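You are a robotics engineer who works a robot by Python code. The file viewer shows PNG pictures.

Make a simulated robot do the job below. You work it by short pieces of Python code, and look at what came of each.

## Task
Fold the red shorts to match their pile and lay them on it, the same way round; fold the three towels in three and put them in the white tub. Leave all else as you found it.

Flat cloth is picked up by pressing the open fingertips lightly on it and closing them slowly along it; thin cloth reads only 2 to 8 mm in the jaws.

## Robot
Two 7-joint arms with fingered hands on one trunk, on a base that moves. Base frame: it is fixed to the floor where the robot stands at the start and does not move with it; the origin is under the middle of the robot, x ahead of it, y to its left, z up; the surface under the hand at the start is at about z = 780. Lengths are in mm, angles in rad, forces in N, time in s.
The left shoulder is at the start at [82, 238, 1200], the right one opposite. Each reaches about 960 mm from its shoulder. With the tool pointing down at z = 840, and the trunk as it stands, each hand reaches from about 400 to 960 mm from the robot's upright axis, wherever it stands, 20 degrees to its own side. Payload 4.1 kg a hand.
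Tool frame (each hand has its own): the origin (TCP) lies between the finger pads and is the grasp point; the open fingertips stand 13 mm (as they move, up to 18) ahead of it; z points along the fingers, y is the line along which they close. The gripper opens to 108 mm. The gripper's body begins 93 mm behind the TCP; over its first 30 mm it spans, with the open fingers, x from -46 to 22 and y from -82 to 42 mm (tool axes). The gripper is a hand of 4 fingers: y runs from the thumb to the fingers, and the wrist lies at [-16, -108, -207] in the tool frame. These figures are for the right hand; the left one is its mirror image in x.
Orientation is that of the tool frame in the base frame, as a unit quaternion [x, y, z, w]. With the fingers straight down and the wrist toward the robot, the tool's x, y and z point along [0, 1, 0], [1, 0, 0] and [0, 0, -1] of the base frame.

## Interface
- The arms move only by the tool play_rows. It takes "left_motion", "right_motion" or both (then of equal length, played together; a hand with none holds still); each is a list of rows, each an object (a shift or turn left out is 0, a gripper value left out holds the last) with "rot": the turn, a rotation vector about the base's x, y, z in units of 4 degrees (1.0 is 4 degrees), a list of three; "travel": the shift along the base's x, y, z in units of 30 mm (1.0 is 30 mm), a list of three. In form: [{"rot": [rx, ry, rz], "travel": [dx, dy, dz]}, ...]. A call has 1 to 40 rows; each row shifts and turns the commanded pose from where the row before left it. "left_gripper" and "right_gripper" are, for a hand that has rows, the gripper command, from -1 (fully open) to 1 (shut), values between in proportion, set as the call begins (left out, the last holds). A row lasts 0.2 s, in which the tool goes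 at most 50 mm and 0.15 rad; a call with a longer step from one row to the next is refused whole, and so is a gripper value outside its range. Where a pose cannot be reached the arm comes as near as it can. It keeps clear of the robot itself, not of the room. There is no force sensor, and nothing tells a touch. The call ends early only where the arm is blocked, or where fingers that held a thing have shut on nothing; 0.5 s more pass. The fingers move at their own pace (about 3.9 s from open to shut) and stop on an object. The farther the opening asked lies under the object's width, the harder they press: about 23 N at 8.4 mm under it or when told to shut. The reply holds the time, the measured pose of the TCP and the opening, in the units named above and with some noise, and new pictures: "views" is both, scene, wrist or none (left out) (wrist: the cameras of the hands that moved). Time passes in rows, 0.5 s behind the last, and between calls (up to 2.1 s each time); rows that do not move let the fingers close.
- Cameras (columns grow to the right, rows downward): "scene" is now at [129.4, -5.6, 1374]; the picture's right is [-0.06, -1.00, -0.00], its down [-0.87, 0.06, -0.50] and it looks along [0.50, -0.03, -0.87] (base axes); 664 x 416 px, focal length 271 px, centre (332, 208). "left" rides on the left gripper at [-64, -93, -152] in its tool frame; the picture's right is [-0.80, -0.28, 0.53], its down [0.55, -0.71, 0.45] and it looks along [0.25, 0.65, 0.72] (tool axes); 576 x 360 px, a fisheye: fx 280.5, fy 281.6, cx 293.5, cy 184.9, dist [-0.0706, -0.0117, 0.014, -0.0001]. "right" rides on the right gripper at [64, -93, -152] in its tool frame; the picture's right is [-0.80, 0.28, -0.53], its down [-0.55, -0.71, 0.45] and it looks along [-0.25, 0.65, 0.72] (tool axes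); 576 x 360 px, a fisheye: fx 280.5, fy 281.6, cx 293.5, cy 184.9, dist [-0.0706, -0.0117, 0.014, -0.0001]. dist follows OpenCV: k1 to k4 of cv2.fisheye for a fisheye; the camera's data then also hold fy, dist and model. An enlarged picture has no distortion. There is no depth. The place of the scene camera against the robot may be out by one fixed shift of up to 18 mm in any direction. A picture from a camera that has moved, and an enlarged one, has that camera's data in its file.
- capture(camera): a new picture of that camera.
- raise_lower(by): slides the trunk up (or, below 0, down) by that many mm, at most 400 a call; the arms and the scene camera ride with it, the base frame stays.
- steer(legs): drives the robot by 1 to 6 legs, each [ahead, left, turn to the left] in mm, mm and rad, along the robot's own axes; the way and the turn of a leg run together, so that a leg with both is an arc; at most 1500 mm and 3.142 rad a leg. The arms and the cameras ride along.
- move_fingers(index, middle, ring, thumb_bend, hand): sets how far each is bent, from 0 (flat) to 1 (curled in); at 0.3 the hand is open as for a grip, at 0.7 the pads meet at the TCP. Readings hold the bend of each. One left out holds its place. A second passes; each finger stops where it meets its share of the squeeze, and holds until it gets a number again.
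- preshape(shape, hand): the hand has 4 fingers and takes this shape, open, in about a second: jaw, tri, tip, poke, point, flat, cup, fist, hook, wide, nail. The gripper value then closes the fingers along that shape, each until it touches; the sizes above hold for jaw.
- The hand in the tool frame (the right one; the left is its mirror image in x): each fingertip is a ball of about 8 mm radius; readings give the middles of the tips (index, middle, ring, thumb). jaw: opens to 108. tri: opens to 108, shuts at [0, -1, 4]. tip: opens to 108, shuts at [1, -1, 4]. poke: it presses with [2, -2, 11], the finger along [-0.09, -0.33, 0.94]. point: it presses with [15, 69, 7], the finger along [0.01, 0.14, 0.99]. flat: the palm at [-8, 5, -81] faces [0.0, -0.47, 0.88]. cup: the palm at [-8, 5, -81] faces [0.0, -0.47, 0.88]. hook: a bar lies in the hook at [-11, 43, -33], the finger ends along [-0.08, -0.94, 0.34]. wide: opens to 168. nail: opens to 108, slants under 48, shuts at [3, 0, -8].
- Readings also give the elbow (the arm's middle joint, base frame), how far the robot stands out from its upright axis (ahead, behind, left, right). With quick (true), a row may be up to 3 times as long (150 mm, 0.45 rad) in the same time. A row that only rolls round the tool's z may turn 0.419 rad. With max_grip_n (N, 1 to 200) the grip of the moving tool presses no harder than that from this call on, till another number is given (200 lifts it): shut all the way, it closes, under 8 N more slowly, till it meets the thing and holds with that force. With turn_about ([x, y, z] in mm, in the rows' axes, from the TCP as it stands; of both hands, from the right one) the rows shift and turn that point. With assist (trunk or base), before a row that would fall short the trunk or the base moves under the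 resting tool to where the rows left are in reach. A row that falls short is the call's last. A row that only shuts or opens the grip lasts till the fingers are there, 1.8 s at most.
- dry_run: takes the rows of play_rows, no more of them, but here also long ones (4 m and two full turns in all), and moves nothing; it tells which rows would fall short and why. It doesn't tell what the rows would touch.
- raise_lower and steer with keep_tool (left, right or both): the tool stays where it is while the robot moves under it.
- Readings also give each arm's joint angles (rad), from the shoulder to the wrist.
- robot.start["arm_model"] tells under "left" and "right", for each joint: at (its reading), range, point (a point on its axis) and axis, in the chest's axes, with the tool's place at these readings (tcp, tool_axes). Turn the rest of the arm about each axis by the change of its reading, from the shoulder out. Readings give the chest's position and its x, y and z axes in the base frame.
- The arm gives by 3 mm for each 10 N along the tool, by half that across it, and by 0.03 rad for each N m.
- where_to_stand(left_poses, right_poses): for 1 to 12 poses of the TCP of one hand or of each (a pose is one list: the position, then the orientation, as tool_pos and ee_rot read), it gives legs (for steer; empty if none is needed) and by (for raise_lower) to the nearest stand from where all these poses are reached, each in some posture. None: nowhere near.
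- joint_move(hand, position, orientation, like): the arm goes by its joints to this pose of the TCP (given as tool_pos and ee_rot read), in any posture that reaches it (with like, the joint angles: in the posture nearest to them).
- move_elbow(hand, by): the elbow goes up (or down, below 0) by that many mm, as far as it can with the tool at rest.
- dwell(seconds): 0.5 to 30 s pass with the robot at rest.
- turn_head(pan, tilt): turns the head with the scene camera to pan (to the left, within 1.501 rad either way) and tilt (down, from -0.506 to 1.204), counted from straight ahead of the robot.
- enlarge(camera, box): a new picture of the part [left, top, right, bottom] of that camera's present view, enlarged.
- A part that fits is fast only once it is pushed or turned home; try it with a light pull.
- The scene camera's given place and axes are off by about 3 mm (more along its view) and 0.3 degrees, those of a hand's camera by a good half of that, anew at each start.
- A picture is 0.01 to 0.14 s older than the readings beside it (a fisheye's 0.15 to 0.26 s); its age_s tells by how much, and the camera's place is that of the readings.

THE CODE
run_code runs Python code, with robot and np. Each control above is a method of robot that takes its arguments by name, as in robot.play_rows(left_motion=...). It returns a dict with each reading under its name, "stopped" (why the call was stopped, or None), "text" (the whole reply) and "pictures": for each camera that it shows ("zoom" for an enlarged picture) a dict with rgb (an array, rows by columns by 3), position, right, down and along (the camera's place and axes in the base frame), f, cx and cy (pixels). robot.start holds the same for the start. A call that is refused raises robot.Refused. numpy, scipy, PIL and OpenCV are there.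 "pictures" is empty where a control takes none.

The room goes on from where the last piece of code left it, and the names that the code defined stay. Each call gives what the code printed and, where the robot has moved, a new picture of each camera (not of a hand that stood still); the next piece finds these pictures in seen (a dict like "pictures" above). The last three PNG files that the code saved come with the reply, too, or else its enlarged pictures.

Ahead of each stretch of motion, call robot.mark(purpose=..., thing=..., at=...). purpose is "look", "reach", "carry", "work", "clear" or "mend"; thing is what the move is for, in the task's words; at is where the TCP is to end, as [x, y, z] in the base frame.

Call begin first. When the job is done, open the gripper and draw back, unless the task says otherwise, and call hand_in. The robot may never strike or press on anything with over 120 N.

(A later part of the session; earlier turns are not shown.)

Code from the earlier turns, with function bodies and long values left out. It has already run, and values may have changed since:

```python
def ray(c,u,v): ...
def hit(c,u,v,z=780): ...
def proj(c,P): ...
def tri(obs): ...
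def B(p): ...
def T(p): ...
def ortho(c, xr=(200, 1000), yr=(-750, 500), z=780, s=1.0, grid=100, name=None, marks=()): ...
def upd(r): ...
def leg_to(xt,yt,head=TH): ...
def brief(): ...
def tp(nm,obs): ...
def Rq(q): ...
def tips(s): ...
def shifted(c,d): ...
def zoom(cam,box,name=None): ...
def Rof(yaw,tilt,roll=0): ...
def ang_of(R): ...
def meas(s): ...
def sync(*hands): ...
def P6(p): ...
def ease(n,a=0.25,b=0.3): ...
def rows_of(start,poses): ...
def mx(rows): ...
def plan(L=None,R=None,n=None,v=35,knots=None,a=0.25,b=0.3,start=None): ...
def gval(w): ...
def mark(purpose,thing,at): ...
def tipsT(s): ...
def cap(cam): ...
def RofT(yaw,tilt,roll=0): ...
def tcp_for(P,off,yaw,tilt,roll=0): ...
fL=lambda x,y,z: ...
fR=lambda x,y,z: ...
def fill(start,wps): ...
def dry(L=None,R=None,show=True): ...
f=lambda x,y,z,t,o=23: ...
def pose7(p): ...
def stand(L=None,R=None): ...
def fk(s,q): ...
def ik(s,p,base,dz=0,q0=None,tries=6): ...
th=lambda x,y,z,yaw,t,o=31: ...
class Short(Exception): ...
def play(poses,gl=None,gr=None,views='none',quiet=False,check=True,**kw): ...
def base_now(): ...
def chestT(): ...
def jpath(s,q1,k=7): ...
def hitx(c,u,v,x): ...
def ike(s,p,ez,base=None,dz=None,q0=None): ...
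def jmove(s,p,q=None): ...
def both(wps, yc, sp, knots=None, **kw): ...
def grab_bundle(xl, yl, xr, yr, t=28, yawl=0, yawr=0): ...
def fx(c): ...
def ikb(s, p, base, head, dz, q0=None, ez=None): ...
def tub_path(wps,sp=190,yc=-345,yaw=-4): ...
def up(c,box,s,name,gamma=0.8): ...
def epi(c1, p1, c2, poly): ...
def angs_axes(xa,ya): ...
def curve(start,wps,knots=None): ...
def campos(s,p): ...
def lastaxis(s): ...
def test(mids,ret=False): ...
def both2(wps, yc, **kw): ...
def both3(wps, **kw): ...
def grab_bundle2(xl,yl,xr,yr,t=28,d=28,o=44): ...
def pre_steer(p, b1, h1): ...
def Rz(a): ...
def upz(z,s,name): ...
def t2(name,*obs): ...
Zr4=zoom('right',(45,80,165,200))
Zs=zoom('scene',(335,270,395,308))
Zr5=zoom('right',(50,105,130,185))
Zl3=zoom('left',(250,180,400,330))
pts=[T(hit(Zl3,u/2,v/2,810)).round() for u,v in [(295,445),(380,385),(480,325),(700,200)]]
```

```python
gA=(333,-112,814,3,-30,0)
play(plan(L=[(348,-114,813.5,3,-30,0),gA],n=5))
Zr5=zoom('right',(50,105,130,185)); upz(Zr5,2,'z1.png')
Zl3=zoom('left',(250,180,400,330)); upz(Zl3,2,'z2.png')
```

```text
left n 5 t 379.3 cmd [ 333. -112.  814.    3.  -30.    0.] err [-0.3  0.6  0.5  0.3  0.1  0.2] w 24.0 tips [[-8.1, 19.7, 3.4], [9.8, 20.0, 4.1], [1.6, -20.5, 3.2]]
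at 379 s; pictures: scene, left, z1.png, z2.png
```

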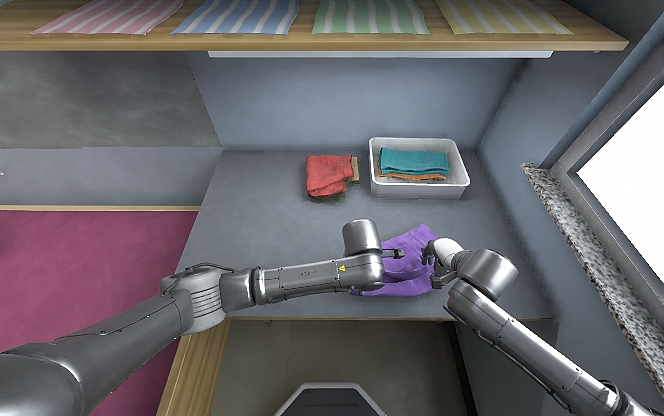

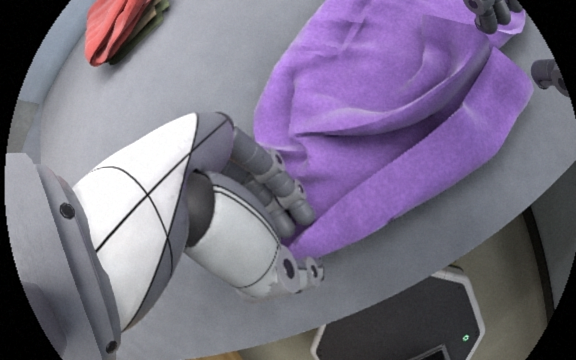

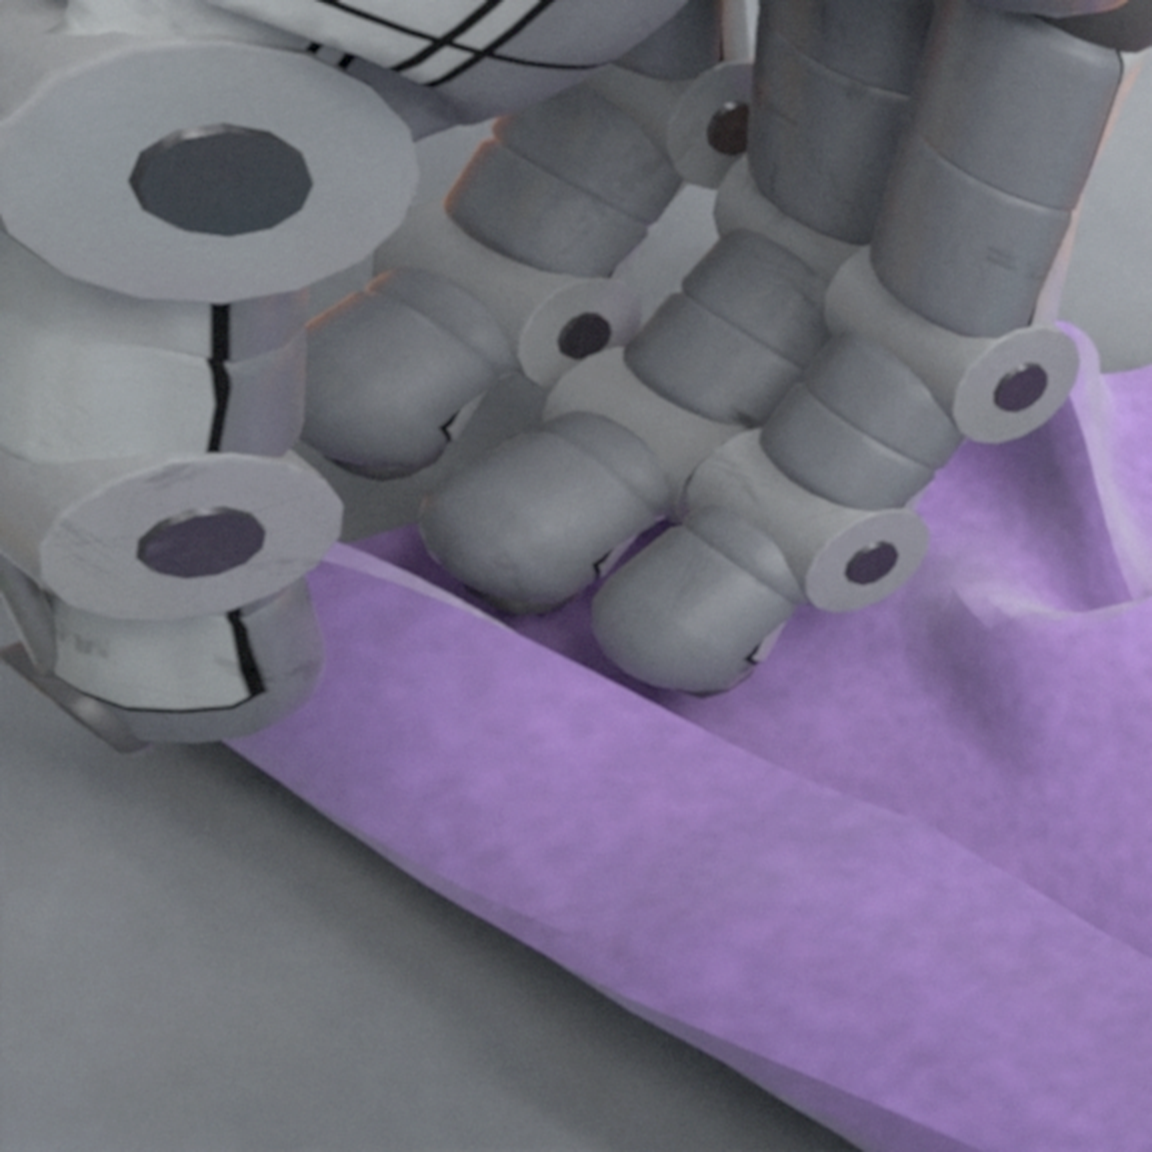

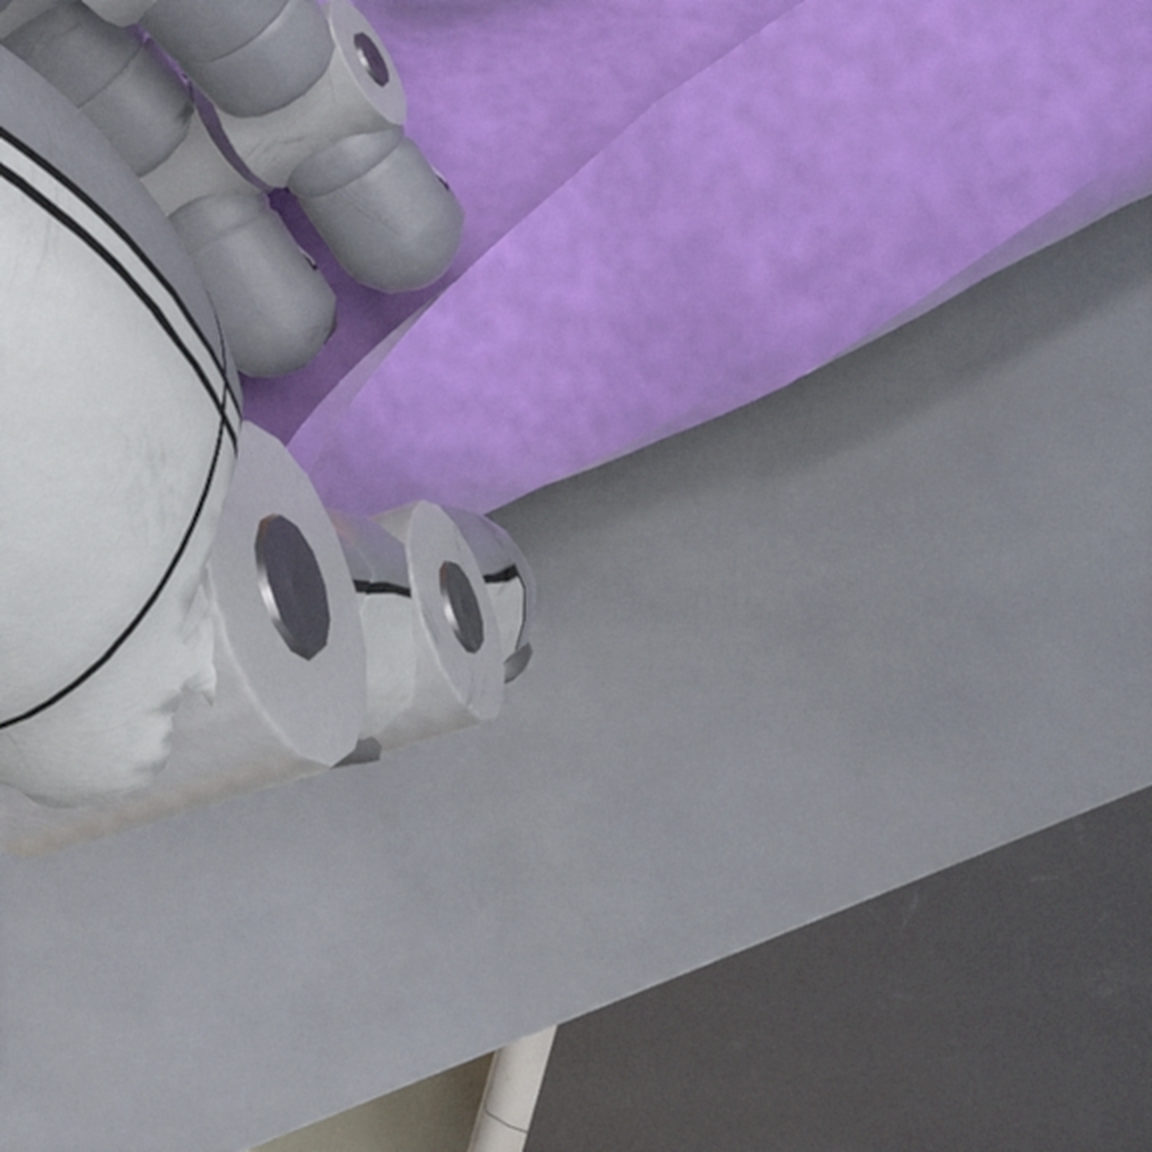

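```python
g1=tcp_for((346,-112,800.5),(0,20,4),3,-10); g2=tcp_for((344,-112,800.5),(0,7,4),3,-8); print(g1,g2)
play(plan(L=[g1],n=4))
p=plan(L=[g2],n=4,a=0.1,b=0.1); play({'left':np.vstack([p['left']]+[g2]*3)},gl=0)
print(tipsT('left').round())
Zr5=zoom('right',(50,105,130,185)); upz(Zr5,2,'z1.png')
Zl3=zoom('left',(250,180,400,330)); upz(Zl3,2,'z2.png')
```

```text
[ 327.02 -112.99  807.91    3.    -10.      0.  ] [ 337.63 -112.33  805.44    3.     -8.      0.  ]
left n 4 t 380.5 cmd [ 327.  -113.   807.9    3.   -10.     0. ] err [-0.2  1.   0.1  0.1  0.1 -0.1] w 24.0 tips [[-8.1, 19.7, 3.4], [9.8, 20.0, 4.1], [1.6, -20.5, 3.2]]
left n 7 t 382.3 cmd [ 337.6 -112.3  805.4    3.    -8.     0. ] err [-0.4  0.4  0.9  0.1  0.1 -0. ] w 0.0 tips [[-10.9, 0.8, 4.4], [11.6, 3.3, 5.2], [-1.8, -4.1, 2.9]]
[[ 338. -123.  802.]
 [ 339. -100.  801.]
 [ 336.  -84.  806.]
 [ 333. -114.  804.]]
at 383 s; pictures: scene, left, z1.png, z2.png
```

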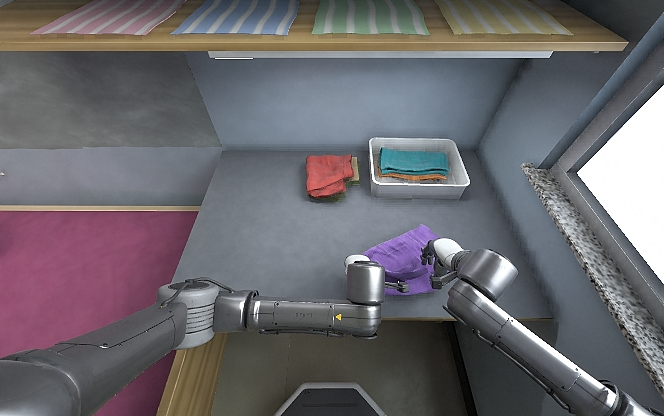

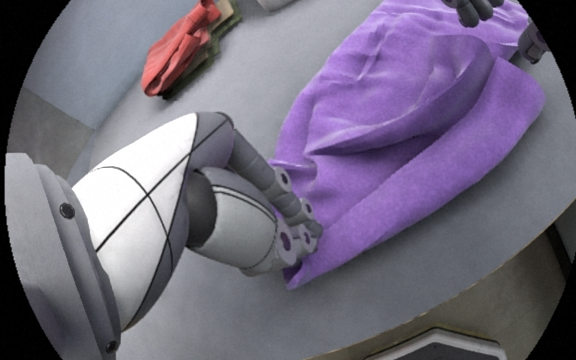

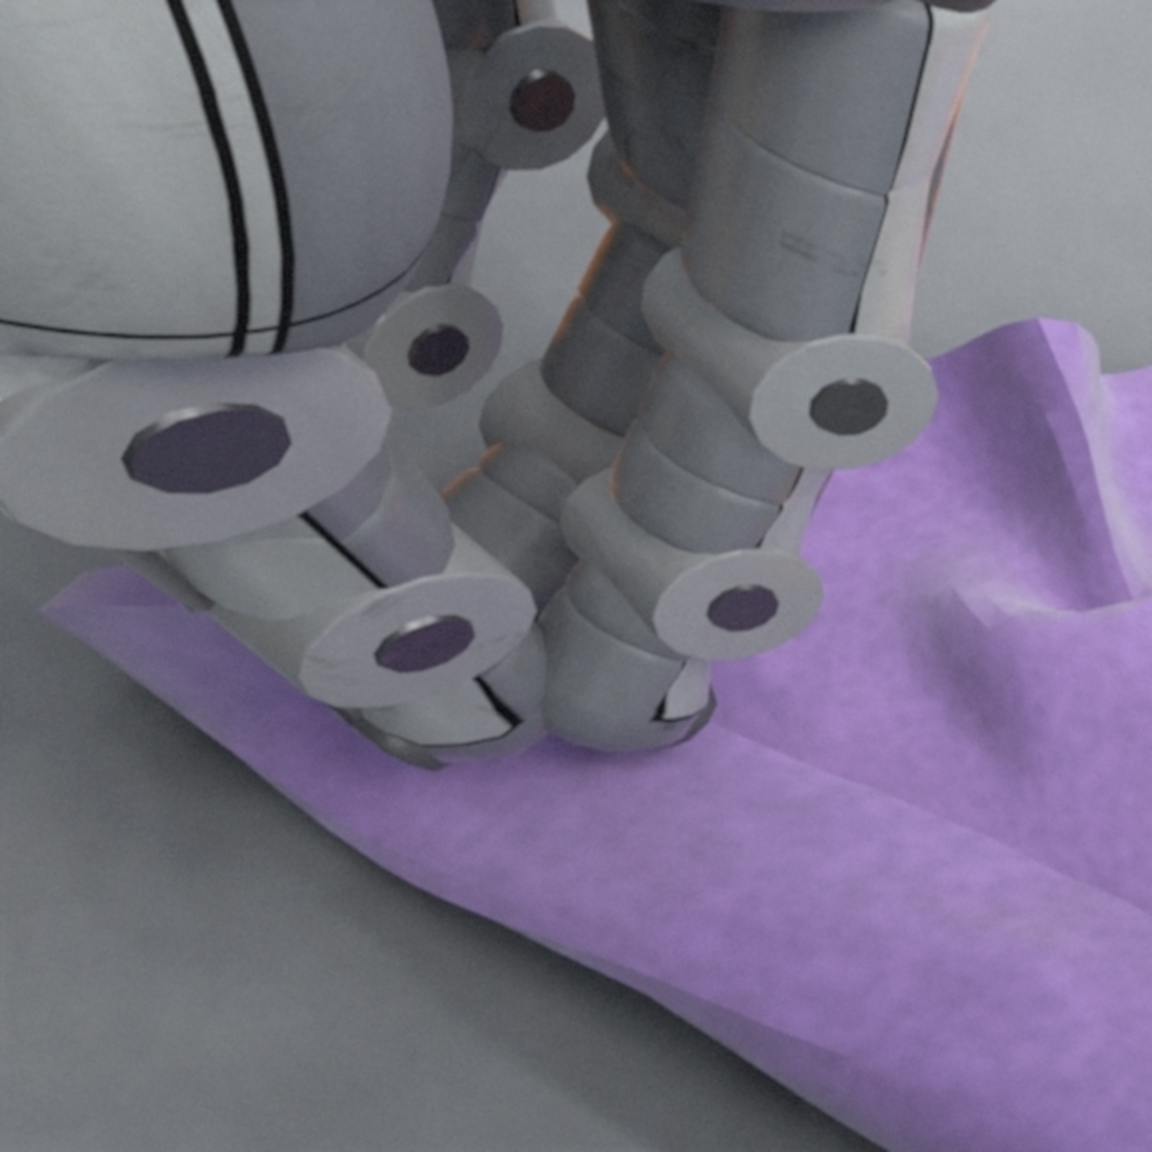

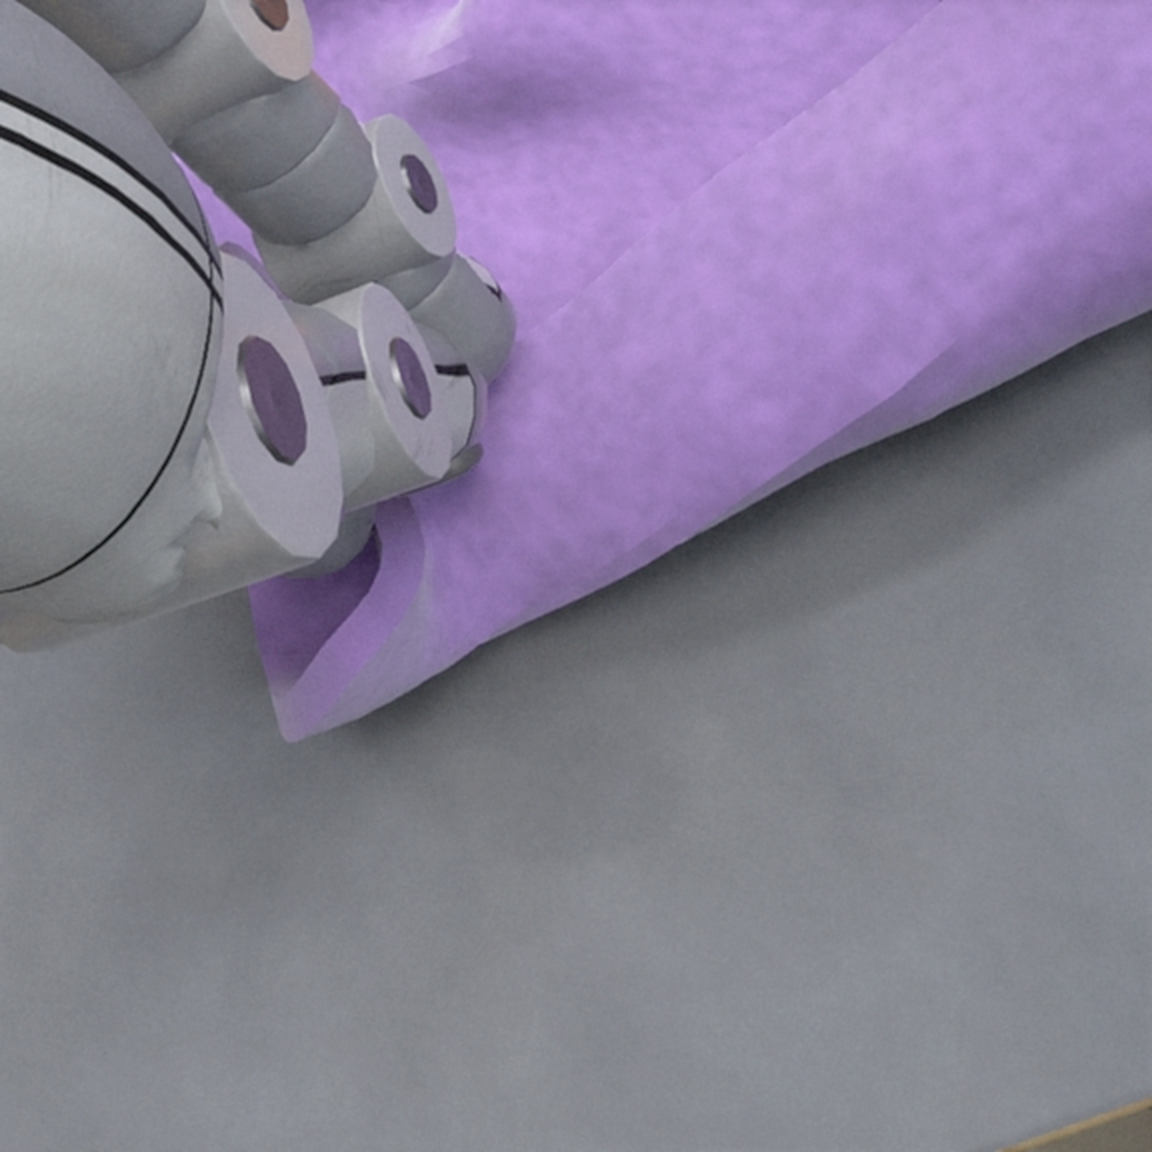

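```python
mark('work','purple towel',(320,-108,845))
play(plan(L=[(322,-110,842,3,-8,0)],n=4))
print(tipsT('left').round())
Zr5=zoom('right',(30,70,130,185)); upz(Zr5,2,'z1.png')
Zl3=zoom('left',(250,180,400,330)); upz(Zl3,2,'z2.png')
```

```text
left n 4 t 383.9 cmd [ 322. -110.  842.    3.   -8.   -0.] err [ 0.1  0.1  0.2  0.1  0.1 -0. ] w 0.0 tips [[-10.3, 7.1, 5.0], [11.2, -5.8, -0.9], [-3.1, -0.4, 1.6]]
[[ 329. -120.  836.]
 [ 316.  -99.  844.]
 [ 320.  -82.  842.]
 [ 322. -113.  841.]]
at 384 s; pictures: scene, left, z1.png, z2.png
```

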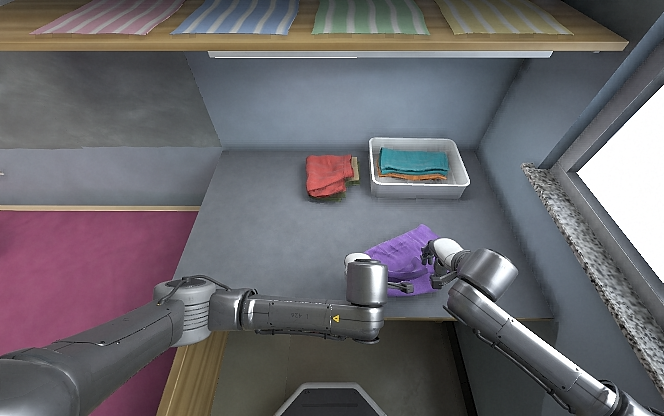

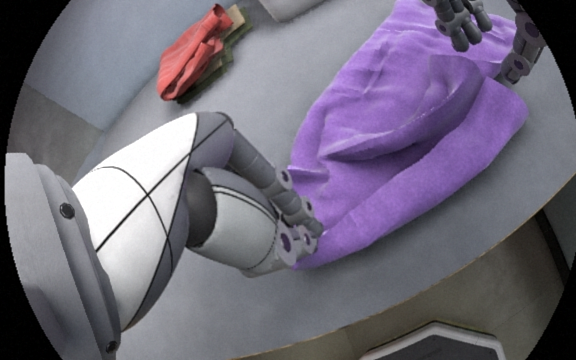

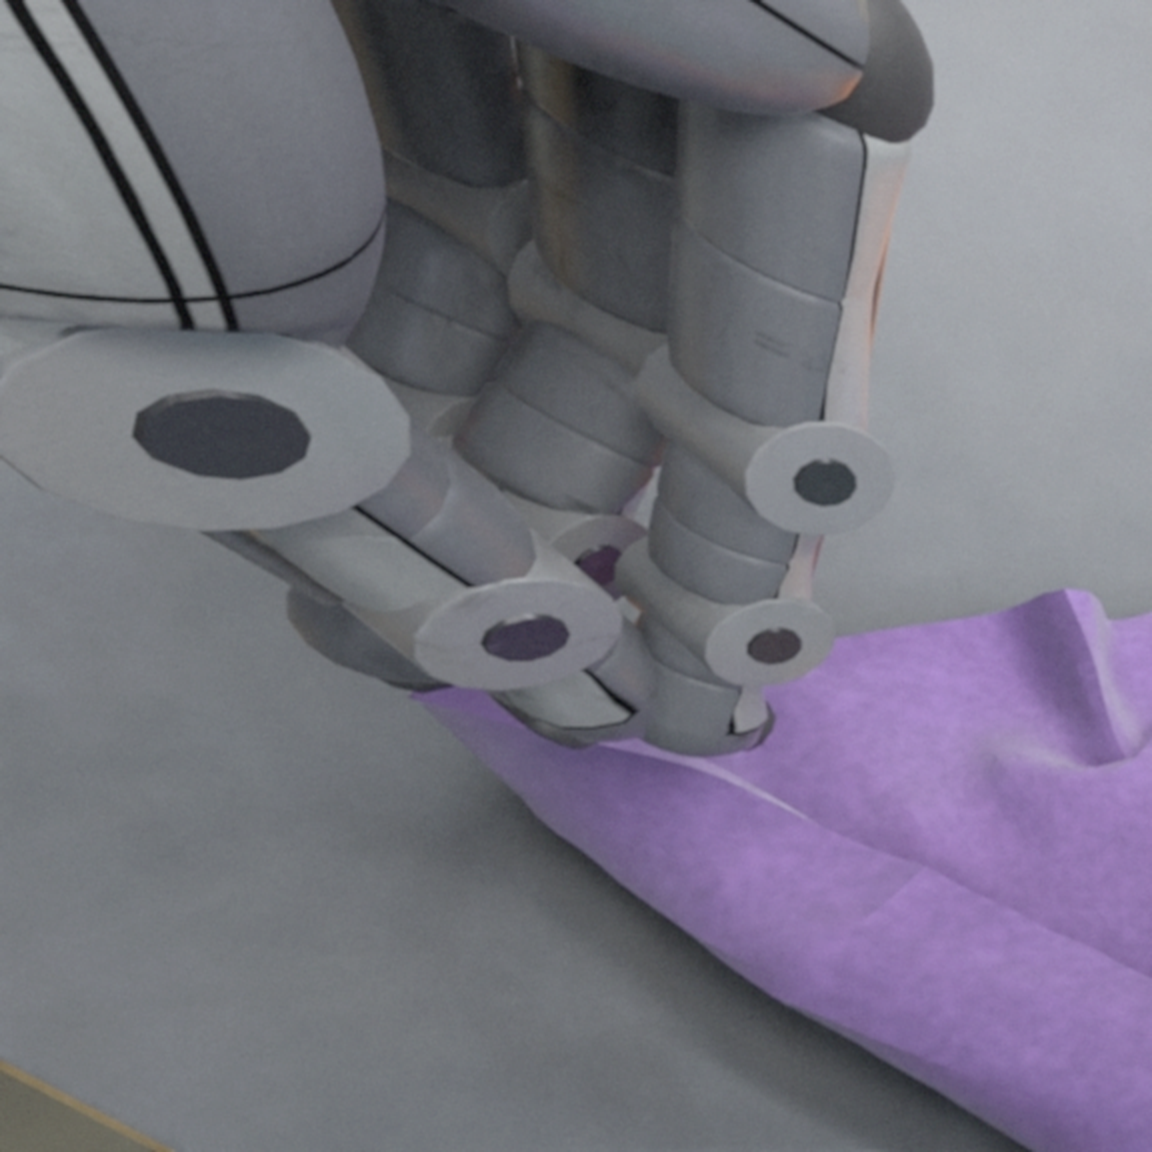

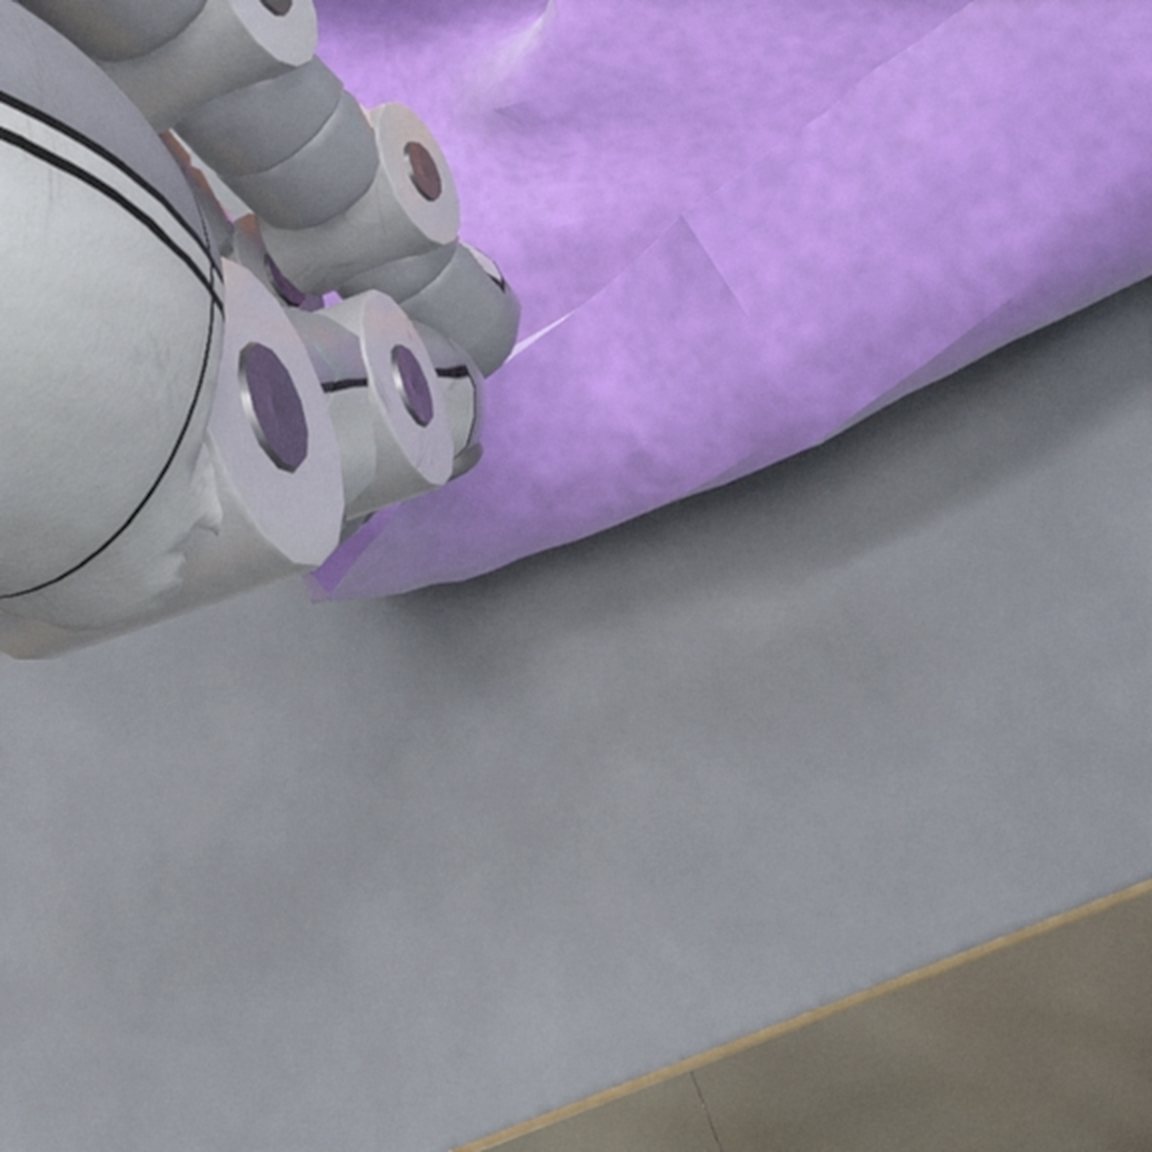

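```python
mark('mend','purple towel',(322,-106,800))
play(plan(L=[(324,-104,850,3,0,0)],n=5),gl=38)
Zr5=zoom('right',(40,95,130,185)); upz(Zr5,2,'z1.png')
Zl3=zoom('left',(250,180,400,330)); upz(Zl3,2,'z2.png')
Zs=zoom('scene',(335,270,395,308)); upz(Zs,2,'z3.png')
```

```text
left n 5 t 385.9 cmd [ 324. -104.  850.    3.   -0.   -0.] err [-0.3 -0.1  0.6  0.1  0.1 -0.2] w 40.4 tips [[-8.5, 26.4, 4.2], [8.9, 26.8, 3.4], [2.0, -27.7, 2.4]]
at 386 s; pictures: scene, left, z1.png, z2.png, z3.png
```

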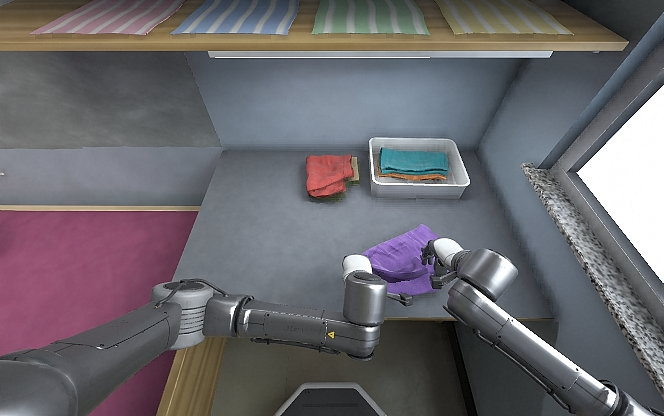

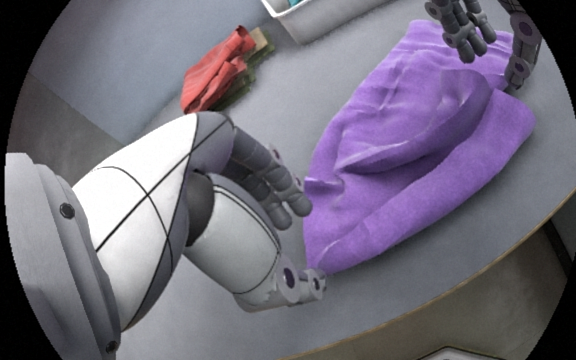

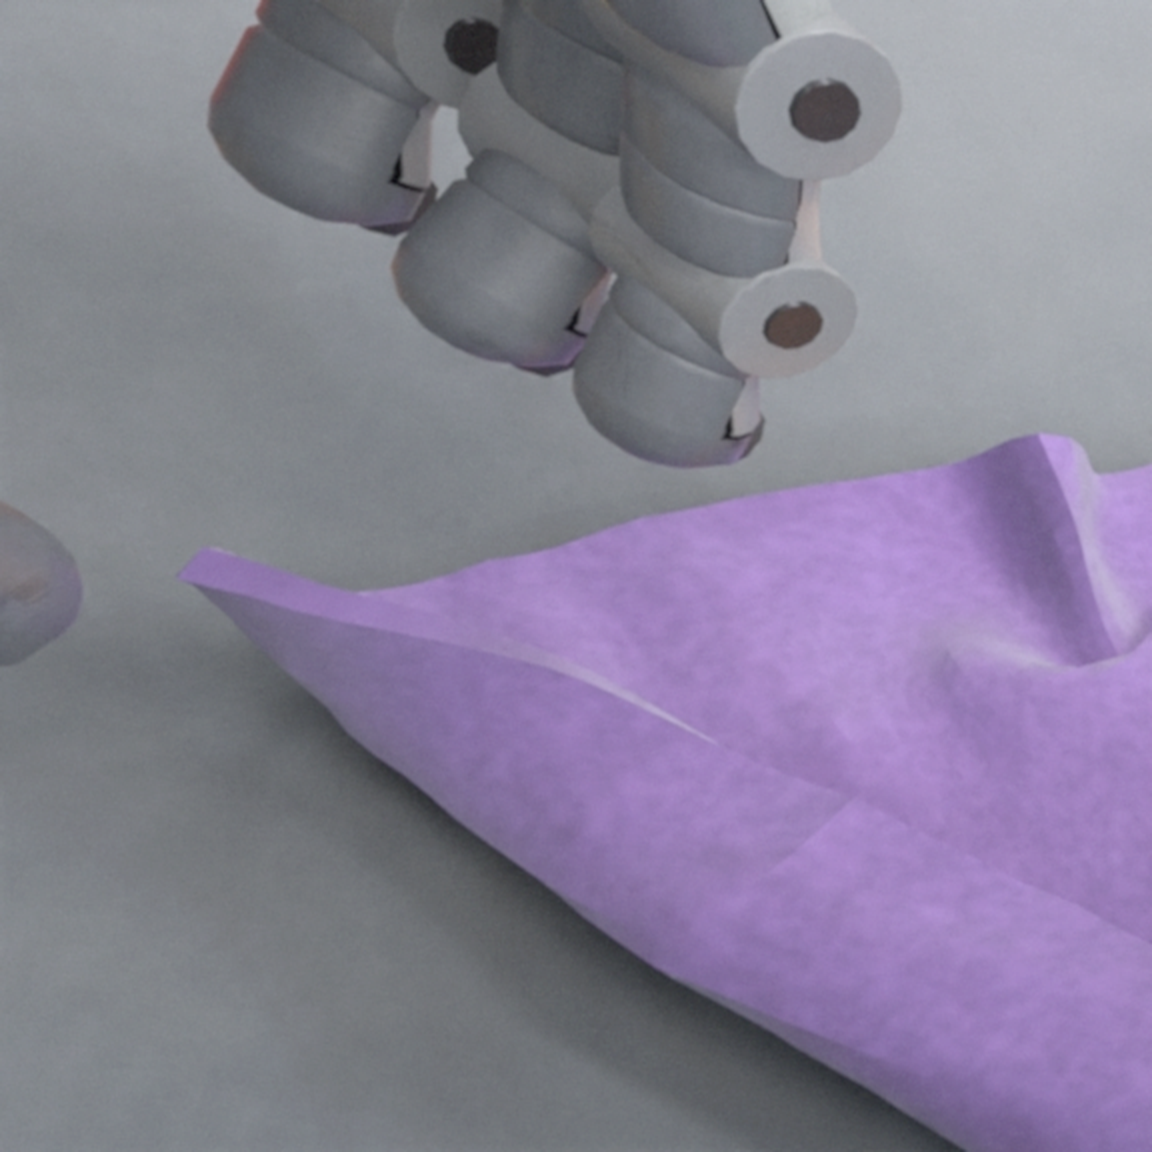

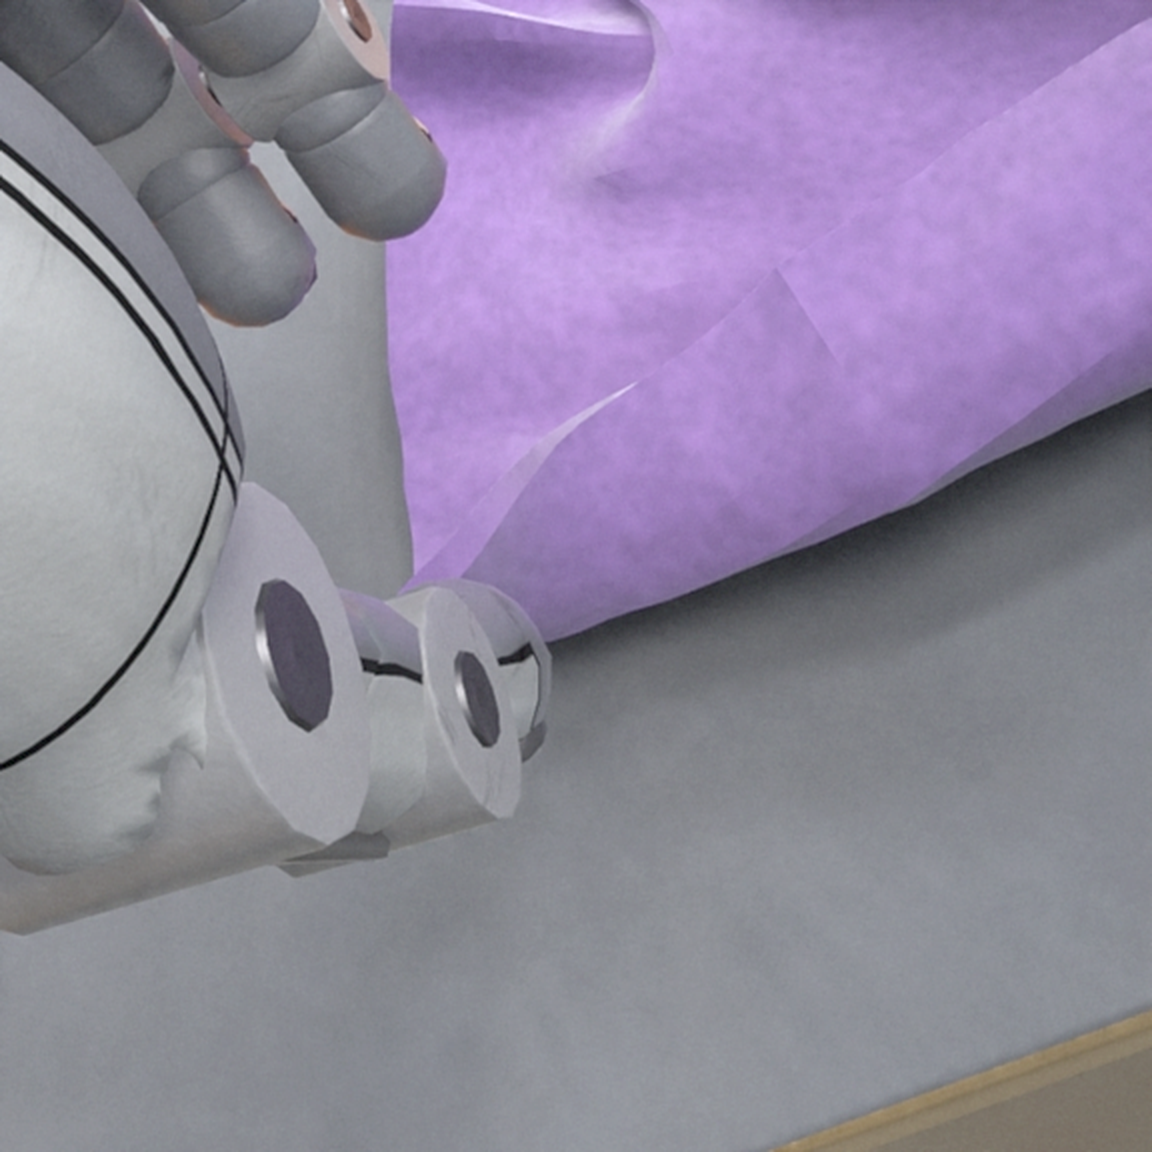

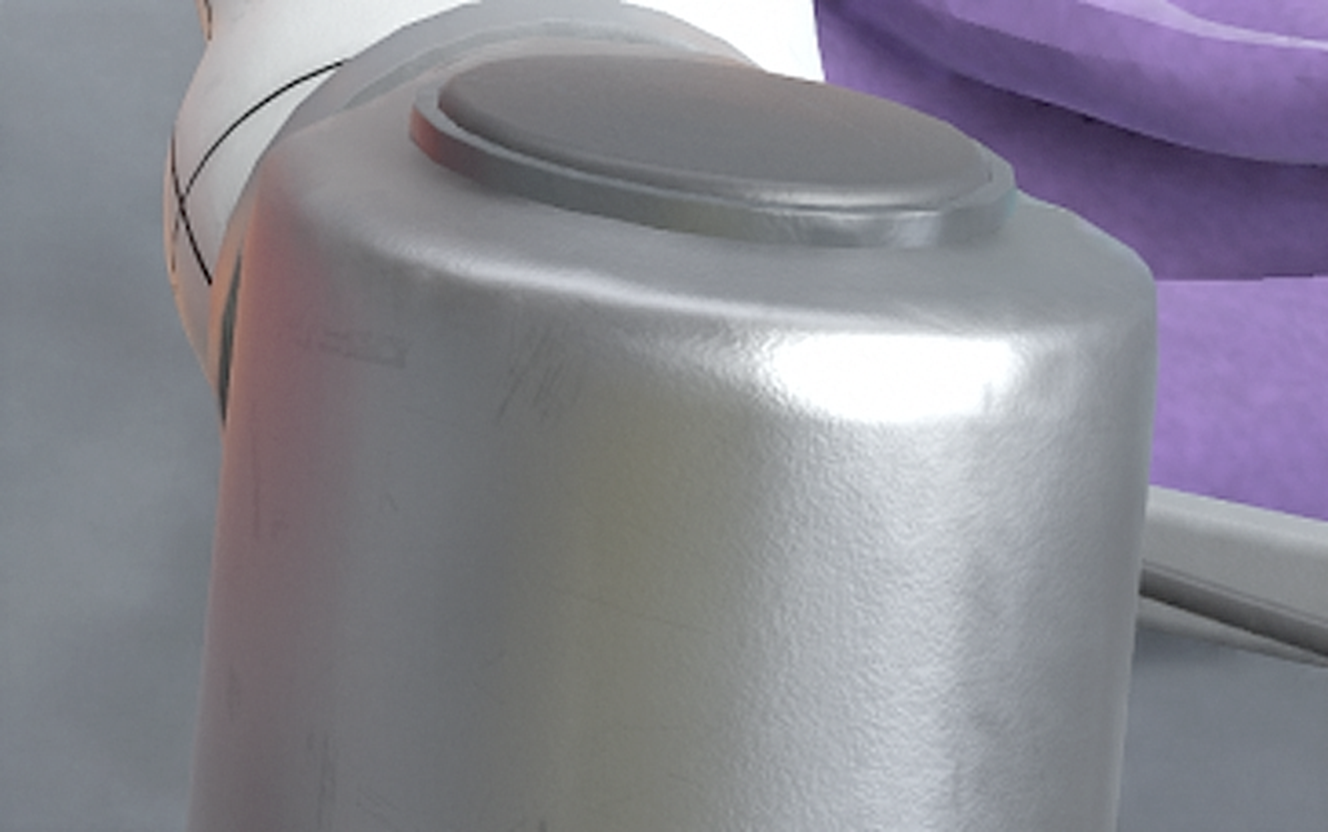

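```python
t2('kink',(Zl3,780,270),(Zr5,855,797))
t2('band end',(Zl3,635,385),(Zr5,715,742))
pl=[(x/2,y/2) for x,y in [(180,577),(300,613),(420,637),(540,668),(620,697),(715,742)]]
for p1 in [(465,575),(510,512),(555,450)]: print(epi(Zl3,(p1[0]/2,p1[1]/2),Zr5,pl))
for z in (805,812,820,828): print(z,T(hit(Zr5,195/2,563/2,z)).round(), [T(hit(Zl3,u/2,v/2,z)).round()[:2].tolist() for u,v in [(440,580),(500,505),(555,440)]])
print([T(hit(Zr5,u/2,v/2,787)).round().tolist() for u,v in [(360,593),(490,560),(640,520),(345,730),(560,895)]])
print([T(hit(Zl3,u/2,v/2,787)).round().tolist() for u,v in [(413,570),(400,440),(387,300),(550,640),(780,553)]])
```

```text
kink [ 335.1 -142.4  811.8] [1.5 1.5]
band end [ 337.3 -117.5  796.5] [0.4 0.4]
(0.005949719520030187, array([375., -41., 683.]), array([329., 358.]))
(0.035979872478385605, array([355., -76., 741.]), array([327., 356.]))
(0.015907432548961726, array([ 341., -100.,  781.]), array([324., 355.]))
805 [319. -74. 805.] [[322.0, -87.0], [327.0, -98.0], [331.0, -108.0]]
812 [317. -79. 812.] [[319.0, -90.0], [324.0, -101.0], [328.0, -110.0]]
820 [315. -86. 820.] [[315.0, -94.0], [320.0, -104.0], [324.0, -113.0]]
828 [313. -92. 828.] [[311.0, -97.0], [316.0, -107.0], [320.0, -115.0]]
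[[332.0, -71.0, 787.0], [345.0, -74.0, 787.0], [363.0, -77.0, 787.0], [316.0, -87.0, 787.0], [313.0, -120.0, 787.0]]
[[333.0, -76.0, 787.0], [351.0, -80.0, 787.0], [373.0, -85.0, 787.0], [316.0, -92.0, 787.0], [313.0, -124.0, 787.0]]
at 386 s; pictures: none, as the robot has not moved
```

```python
g0=tcp_for((343,-95,812),(0,23,4),16,4); g1=tcp_for((339,-96,790.5),(0,23,4),16,4); g2=tcp_for((337,-97,789.8),(0,7,4),16,4); print(g0,g1,g2)
mark('reach','purple towel',g2)
play(plan(L=[g0,g1],v=12,b=0.4),gl=30)
print(tipsT('left').round())
Zr5=zoom('right',(40,105,130,195)); upz(Zr5,2,'z1.png')
Zl3=zoom('left',(250,180,400,330)); upz(Zl3,2,'z2.png')
```

```text
[ 320.68 -101.4   814.39   16.      4.      0.  ] [ 316.68 -102.4   792.89   16.      4.      0.  ] [330.02 -99.   793.3   16.     4.     0.  ]
left n 8 t 387.9 cmd [ 316.7 -102.4  792.9   16.     4.    -0. ] err [-0.3 -0.   2.  -0.2 -0.1 -0.1] w 30.0 tips [[-9.0, 22.8, 5.0], [10.1, 23.3, 3.5], [1.1, -22.7, 3.2]]
[[ 341. -105.  791.]
 [ 336.  -86.  793.]
 [ 332.  -69.  796.]
 [ 294. -107.  790.]]
at 388 s; pictures: scene, left, z1.png, z2.png
```

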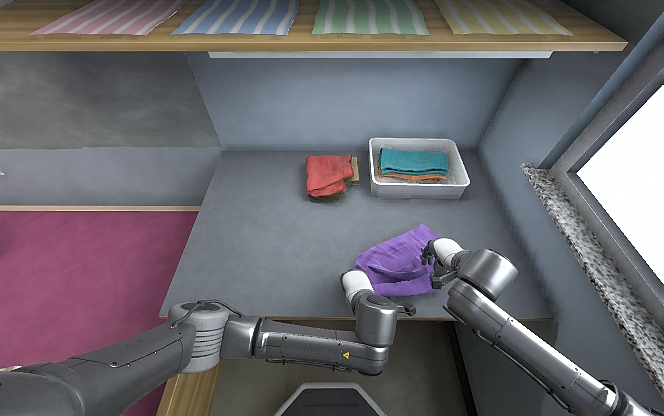

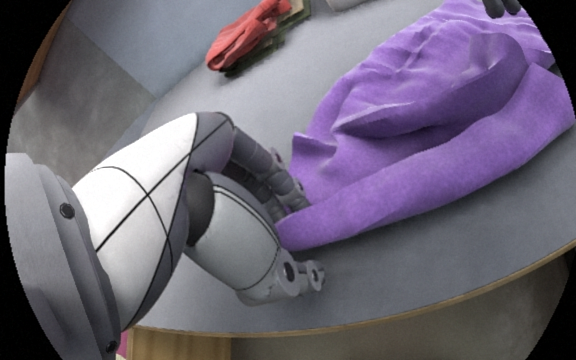

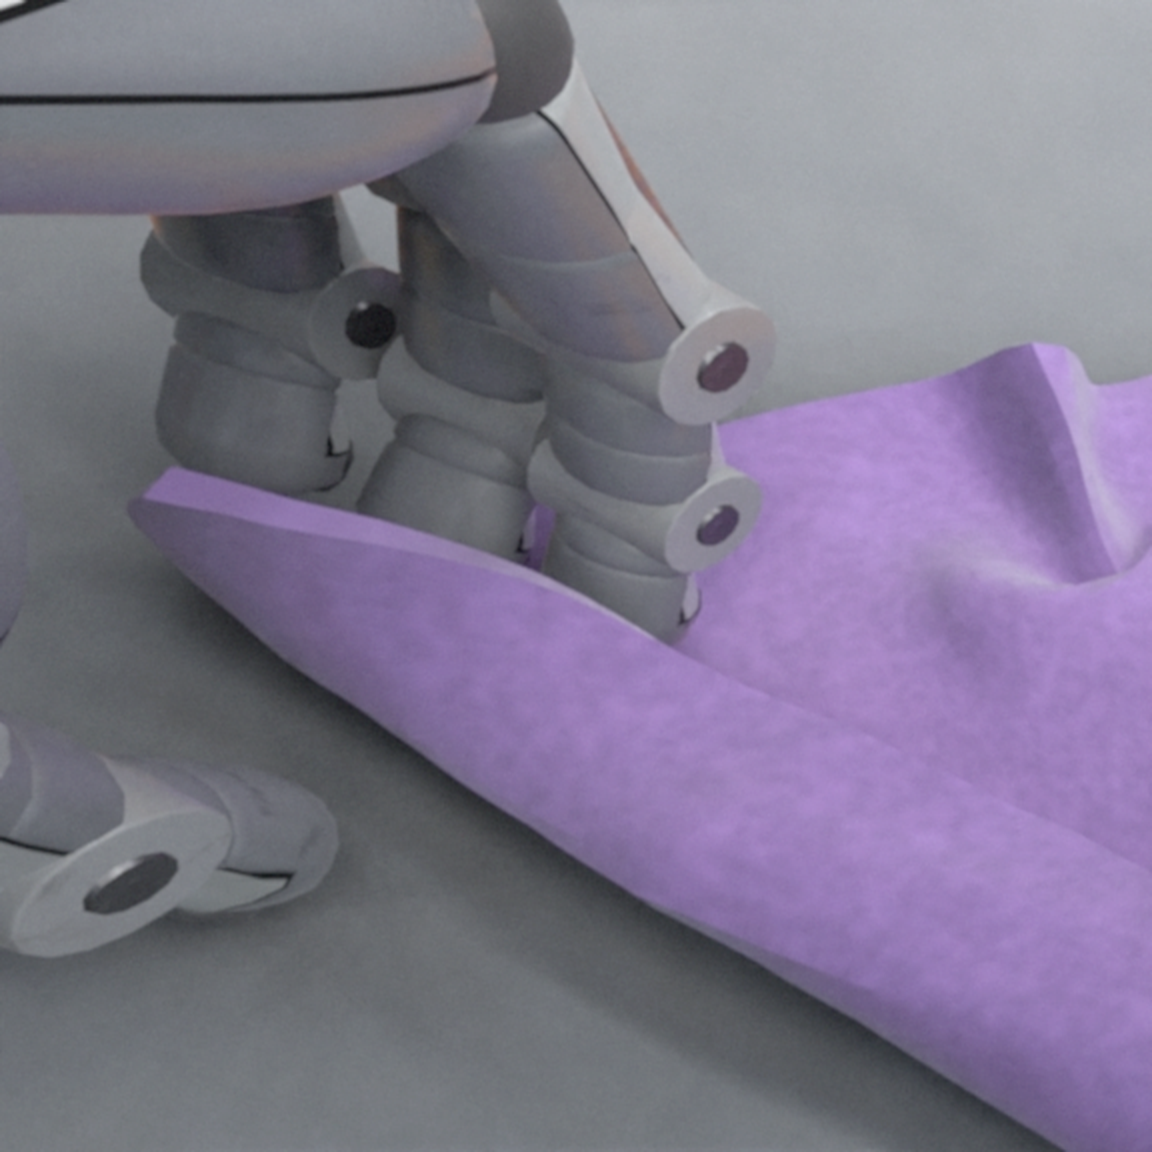

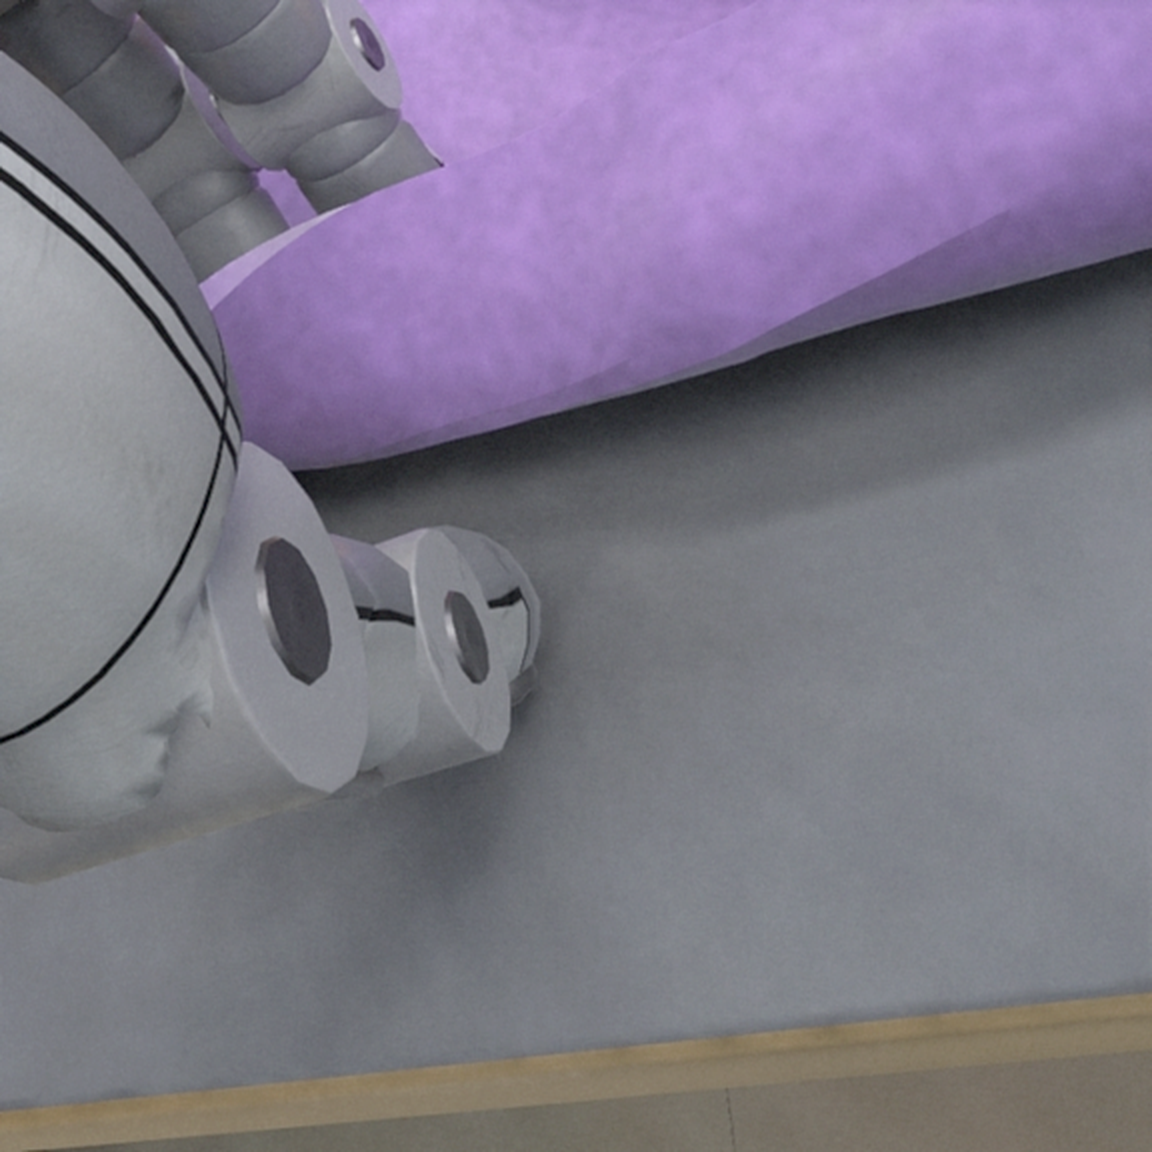

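```python
g2=np.array((326,-100,793.3,16,4,0),float)
p=plan(L=[g2],n=4,a=0.1,b=0.1); play({'left':np.vstack([p['left']]+[g2]*3)},gl=0)
mark('work','purple towel',(290,-95,865))
play(plan(L=[(318,-99,825,12,4,0),(292,-95,868,4,2,0)],v=16))
Zr5=zoom('right',(20,60,160,200)); upz(Zr5,2,'z1.png')
Zr3=zoom('right',(150,170,340,360)); upz(Zr3,2,'z2.png')
Zs=zoom('scene',(385,250,465,300)); upz(Zs,2,'z3.png')
```

```text
left n 7 t 389.8 cmd [ 326.  -100.   793.3   16.     4.     0. ] err [ 0.3  0.8  2.3 -0.1  0.3 -0. ] w 0.0 tips [[-8.7, 6.4, 4.5], [10.2, 6.2, 5.1], [0.3, -10.8, 3.6]]
left n 7 t 391.7 cmd [292. -95. 868.   4.   2.   0.] err [-0.7  0.6  0.6  0.2  0.2  0. ] w 0.0 tips [[-11.4, 5.1, 5.1], [10.2, 6.2, 5.1], [-0.6, -9.4, 4.3]]
at 392 s; pictures: scene, left, z1.png, z2.png, z3.png
```

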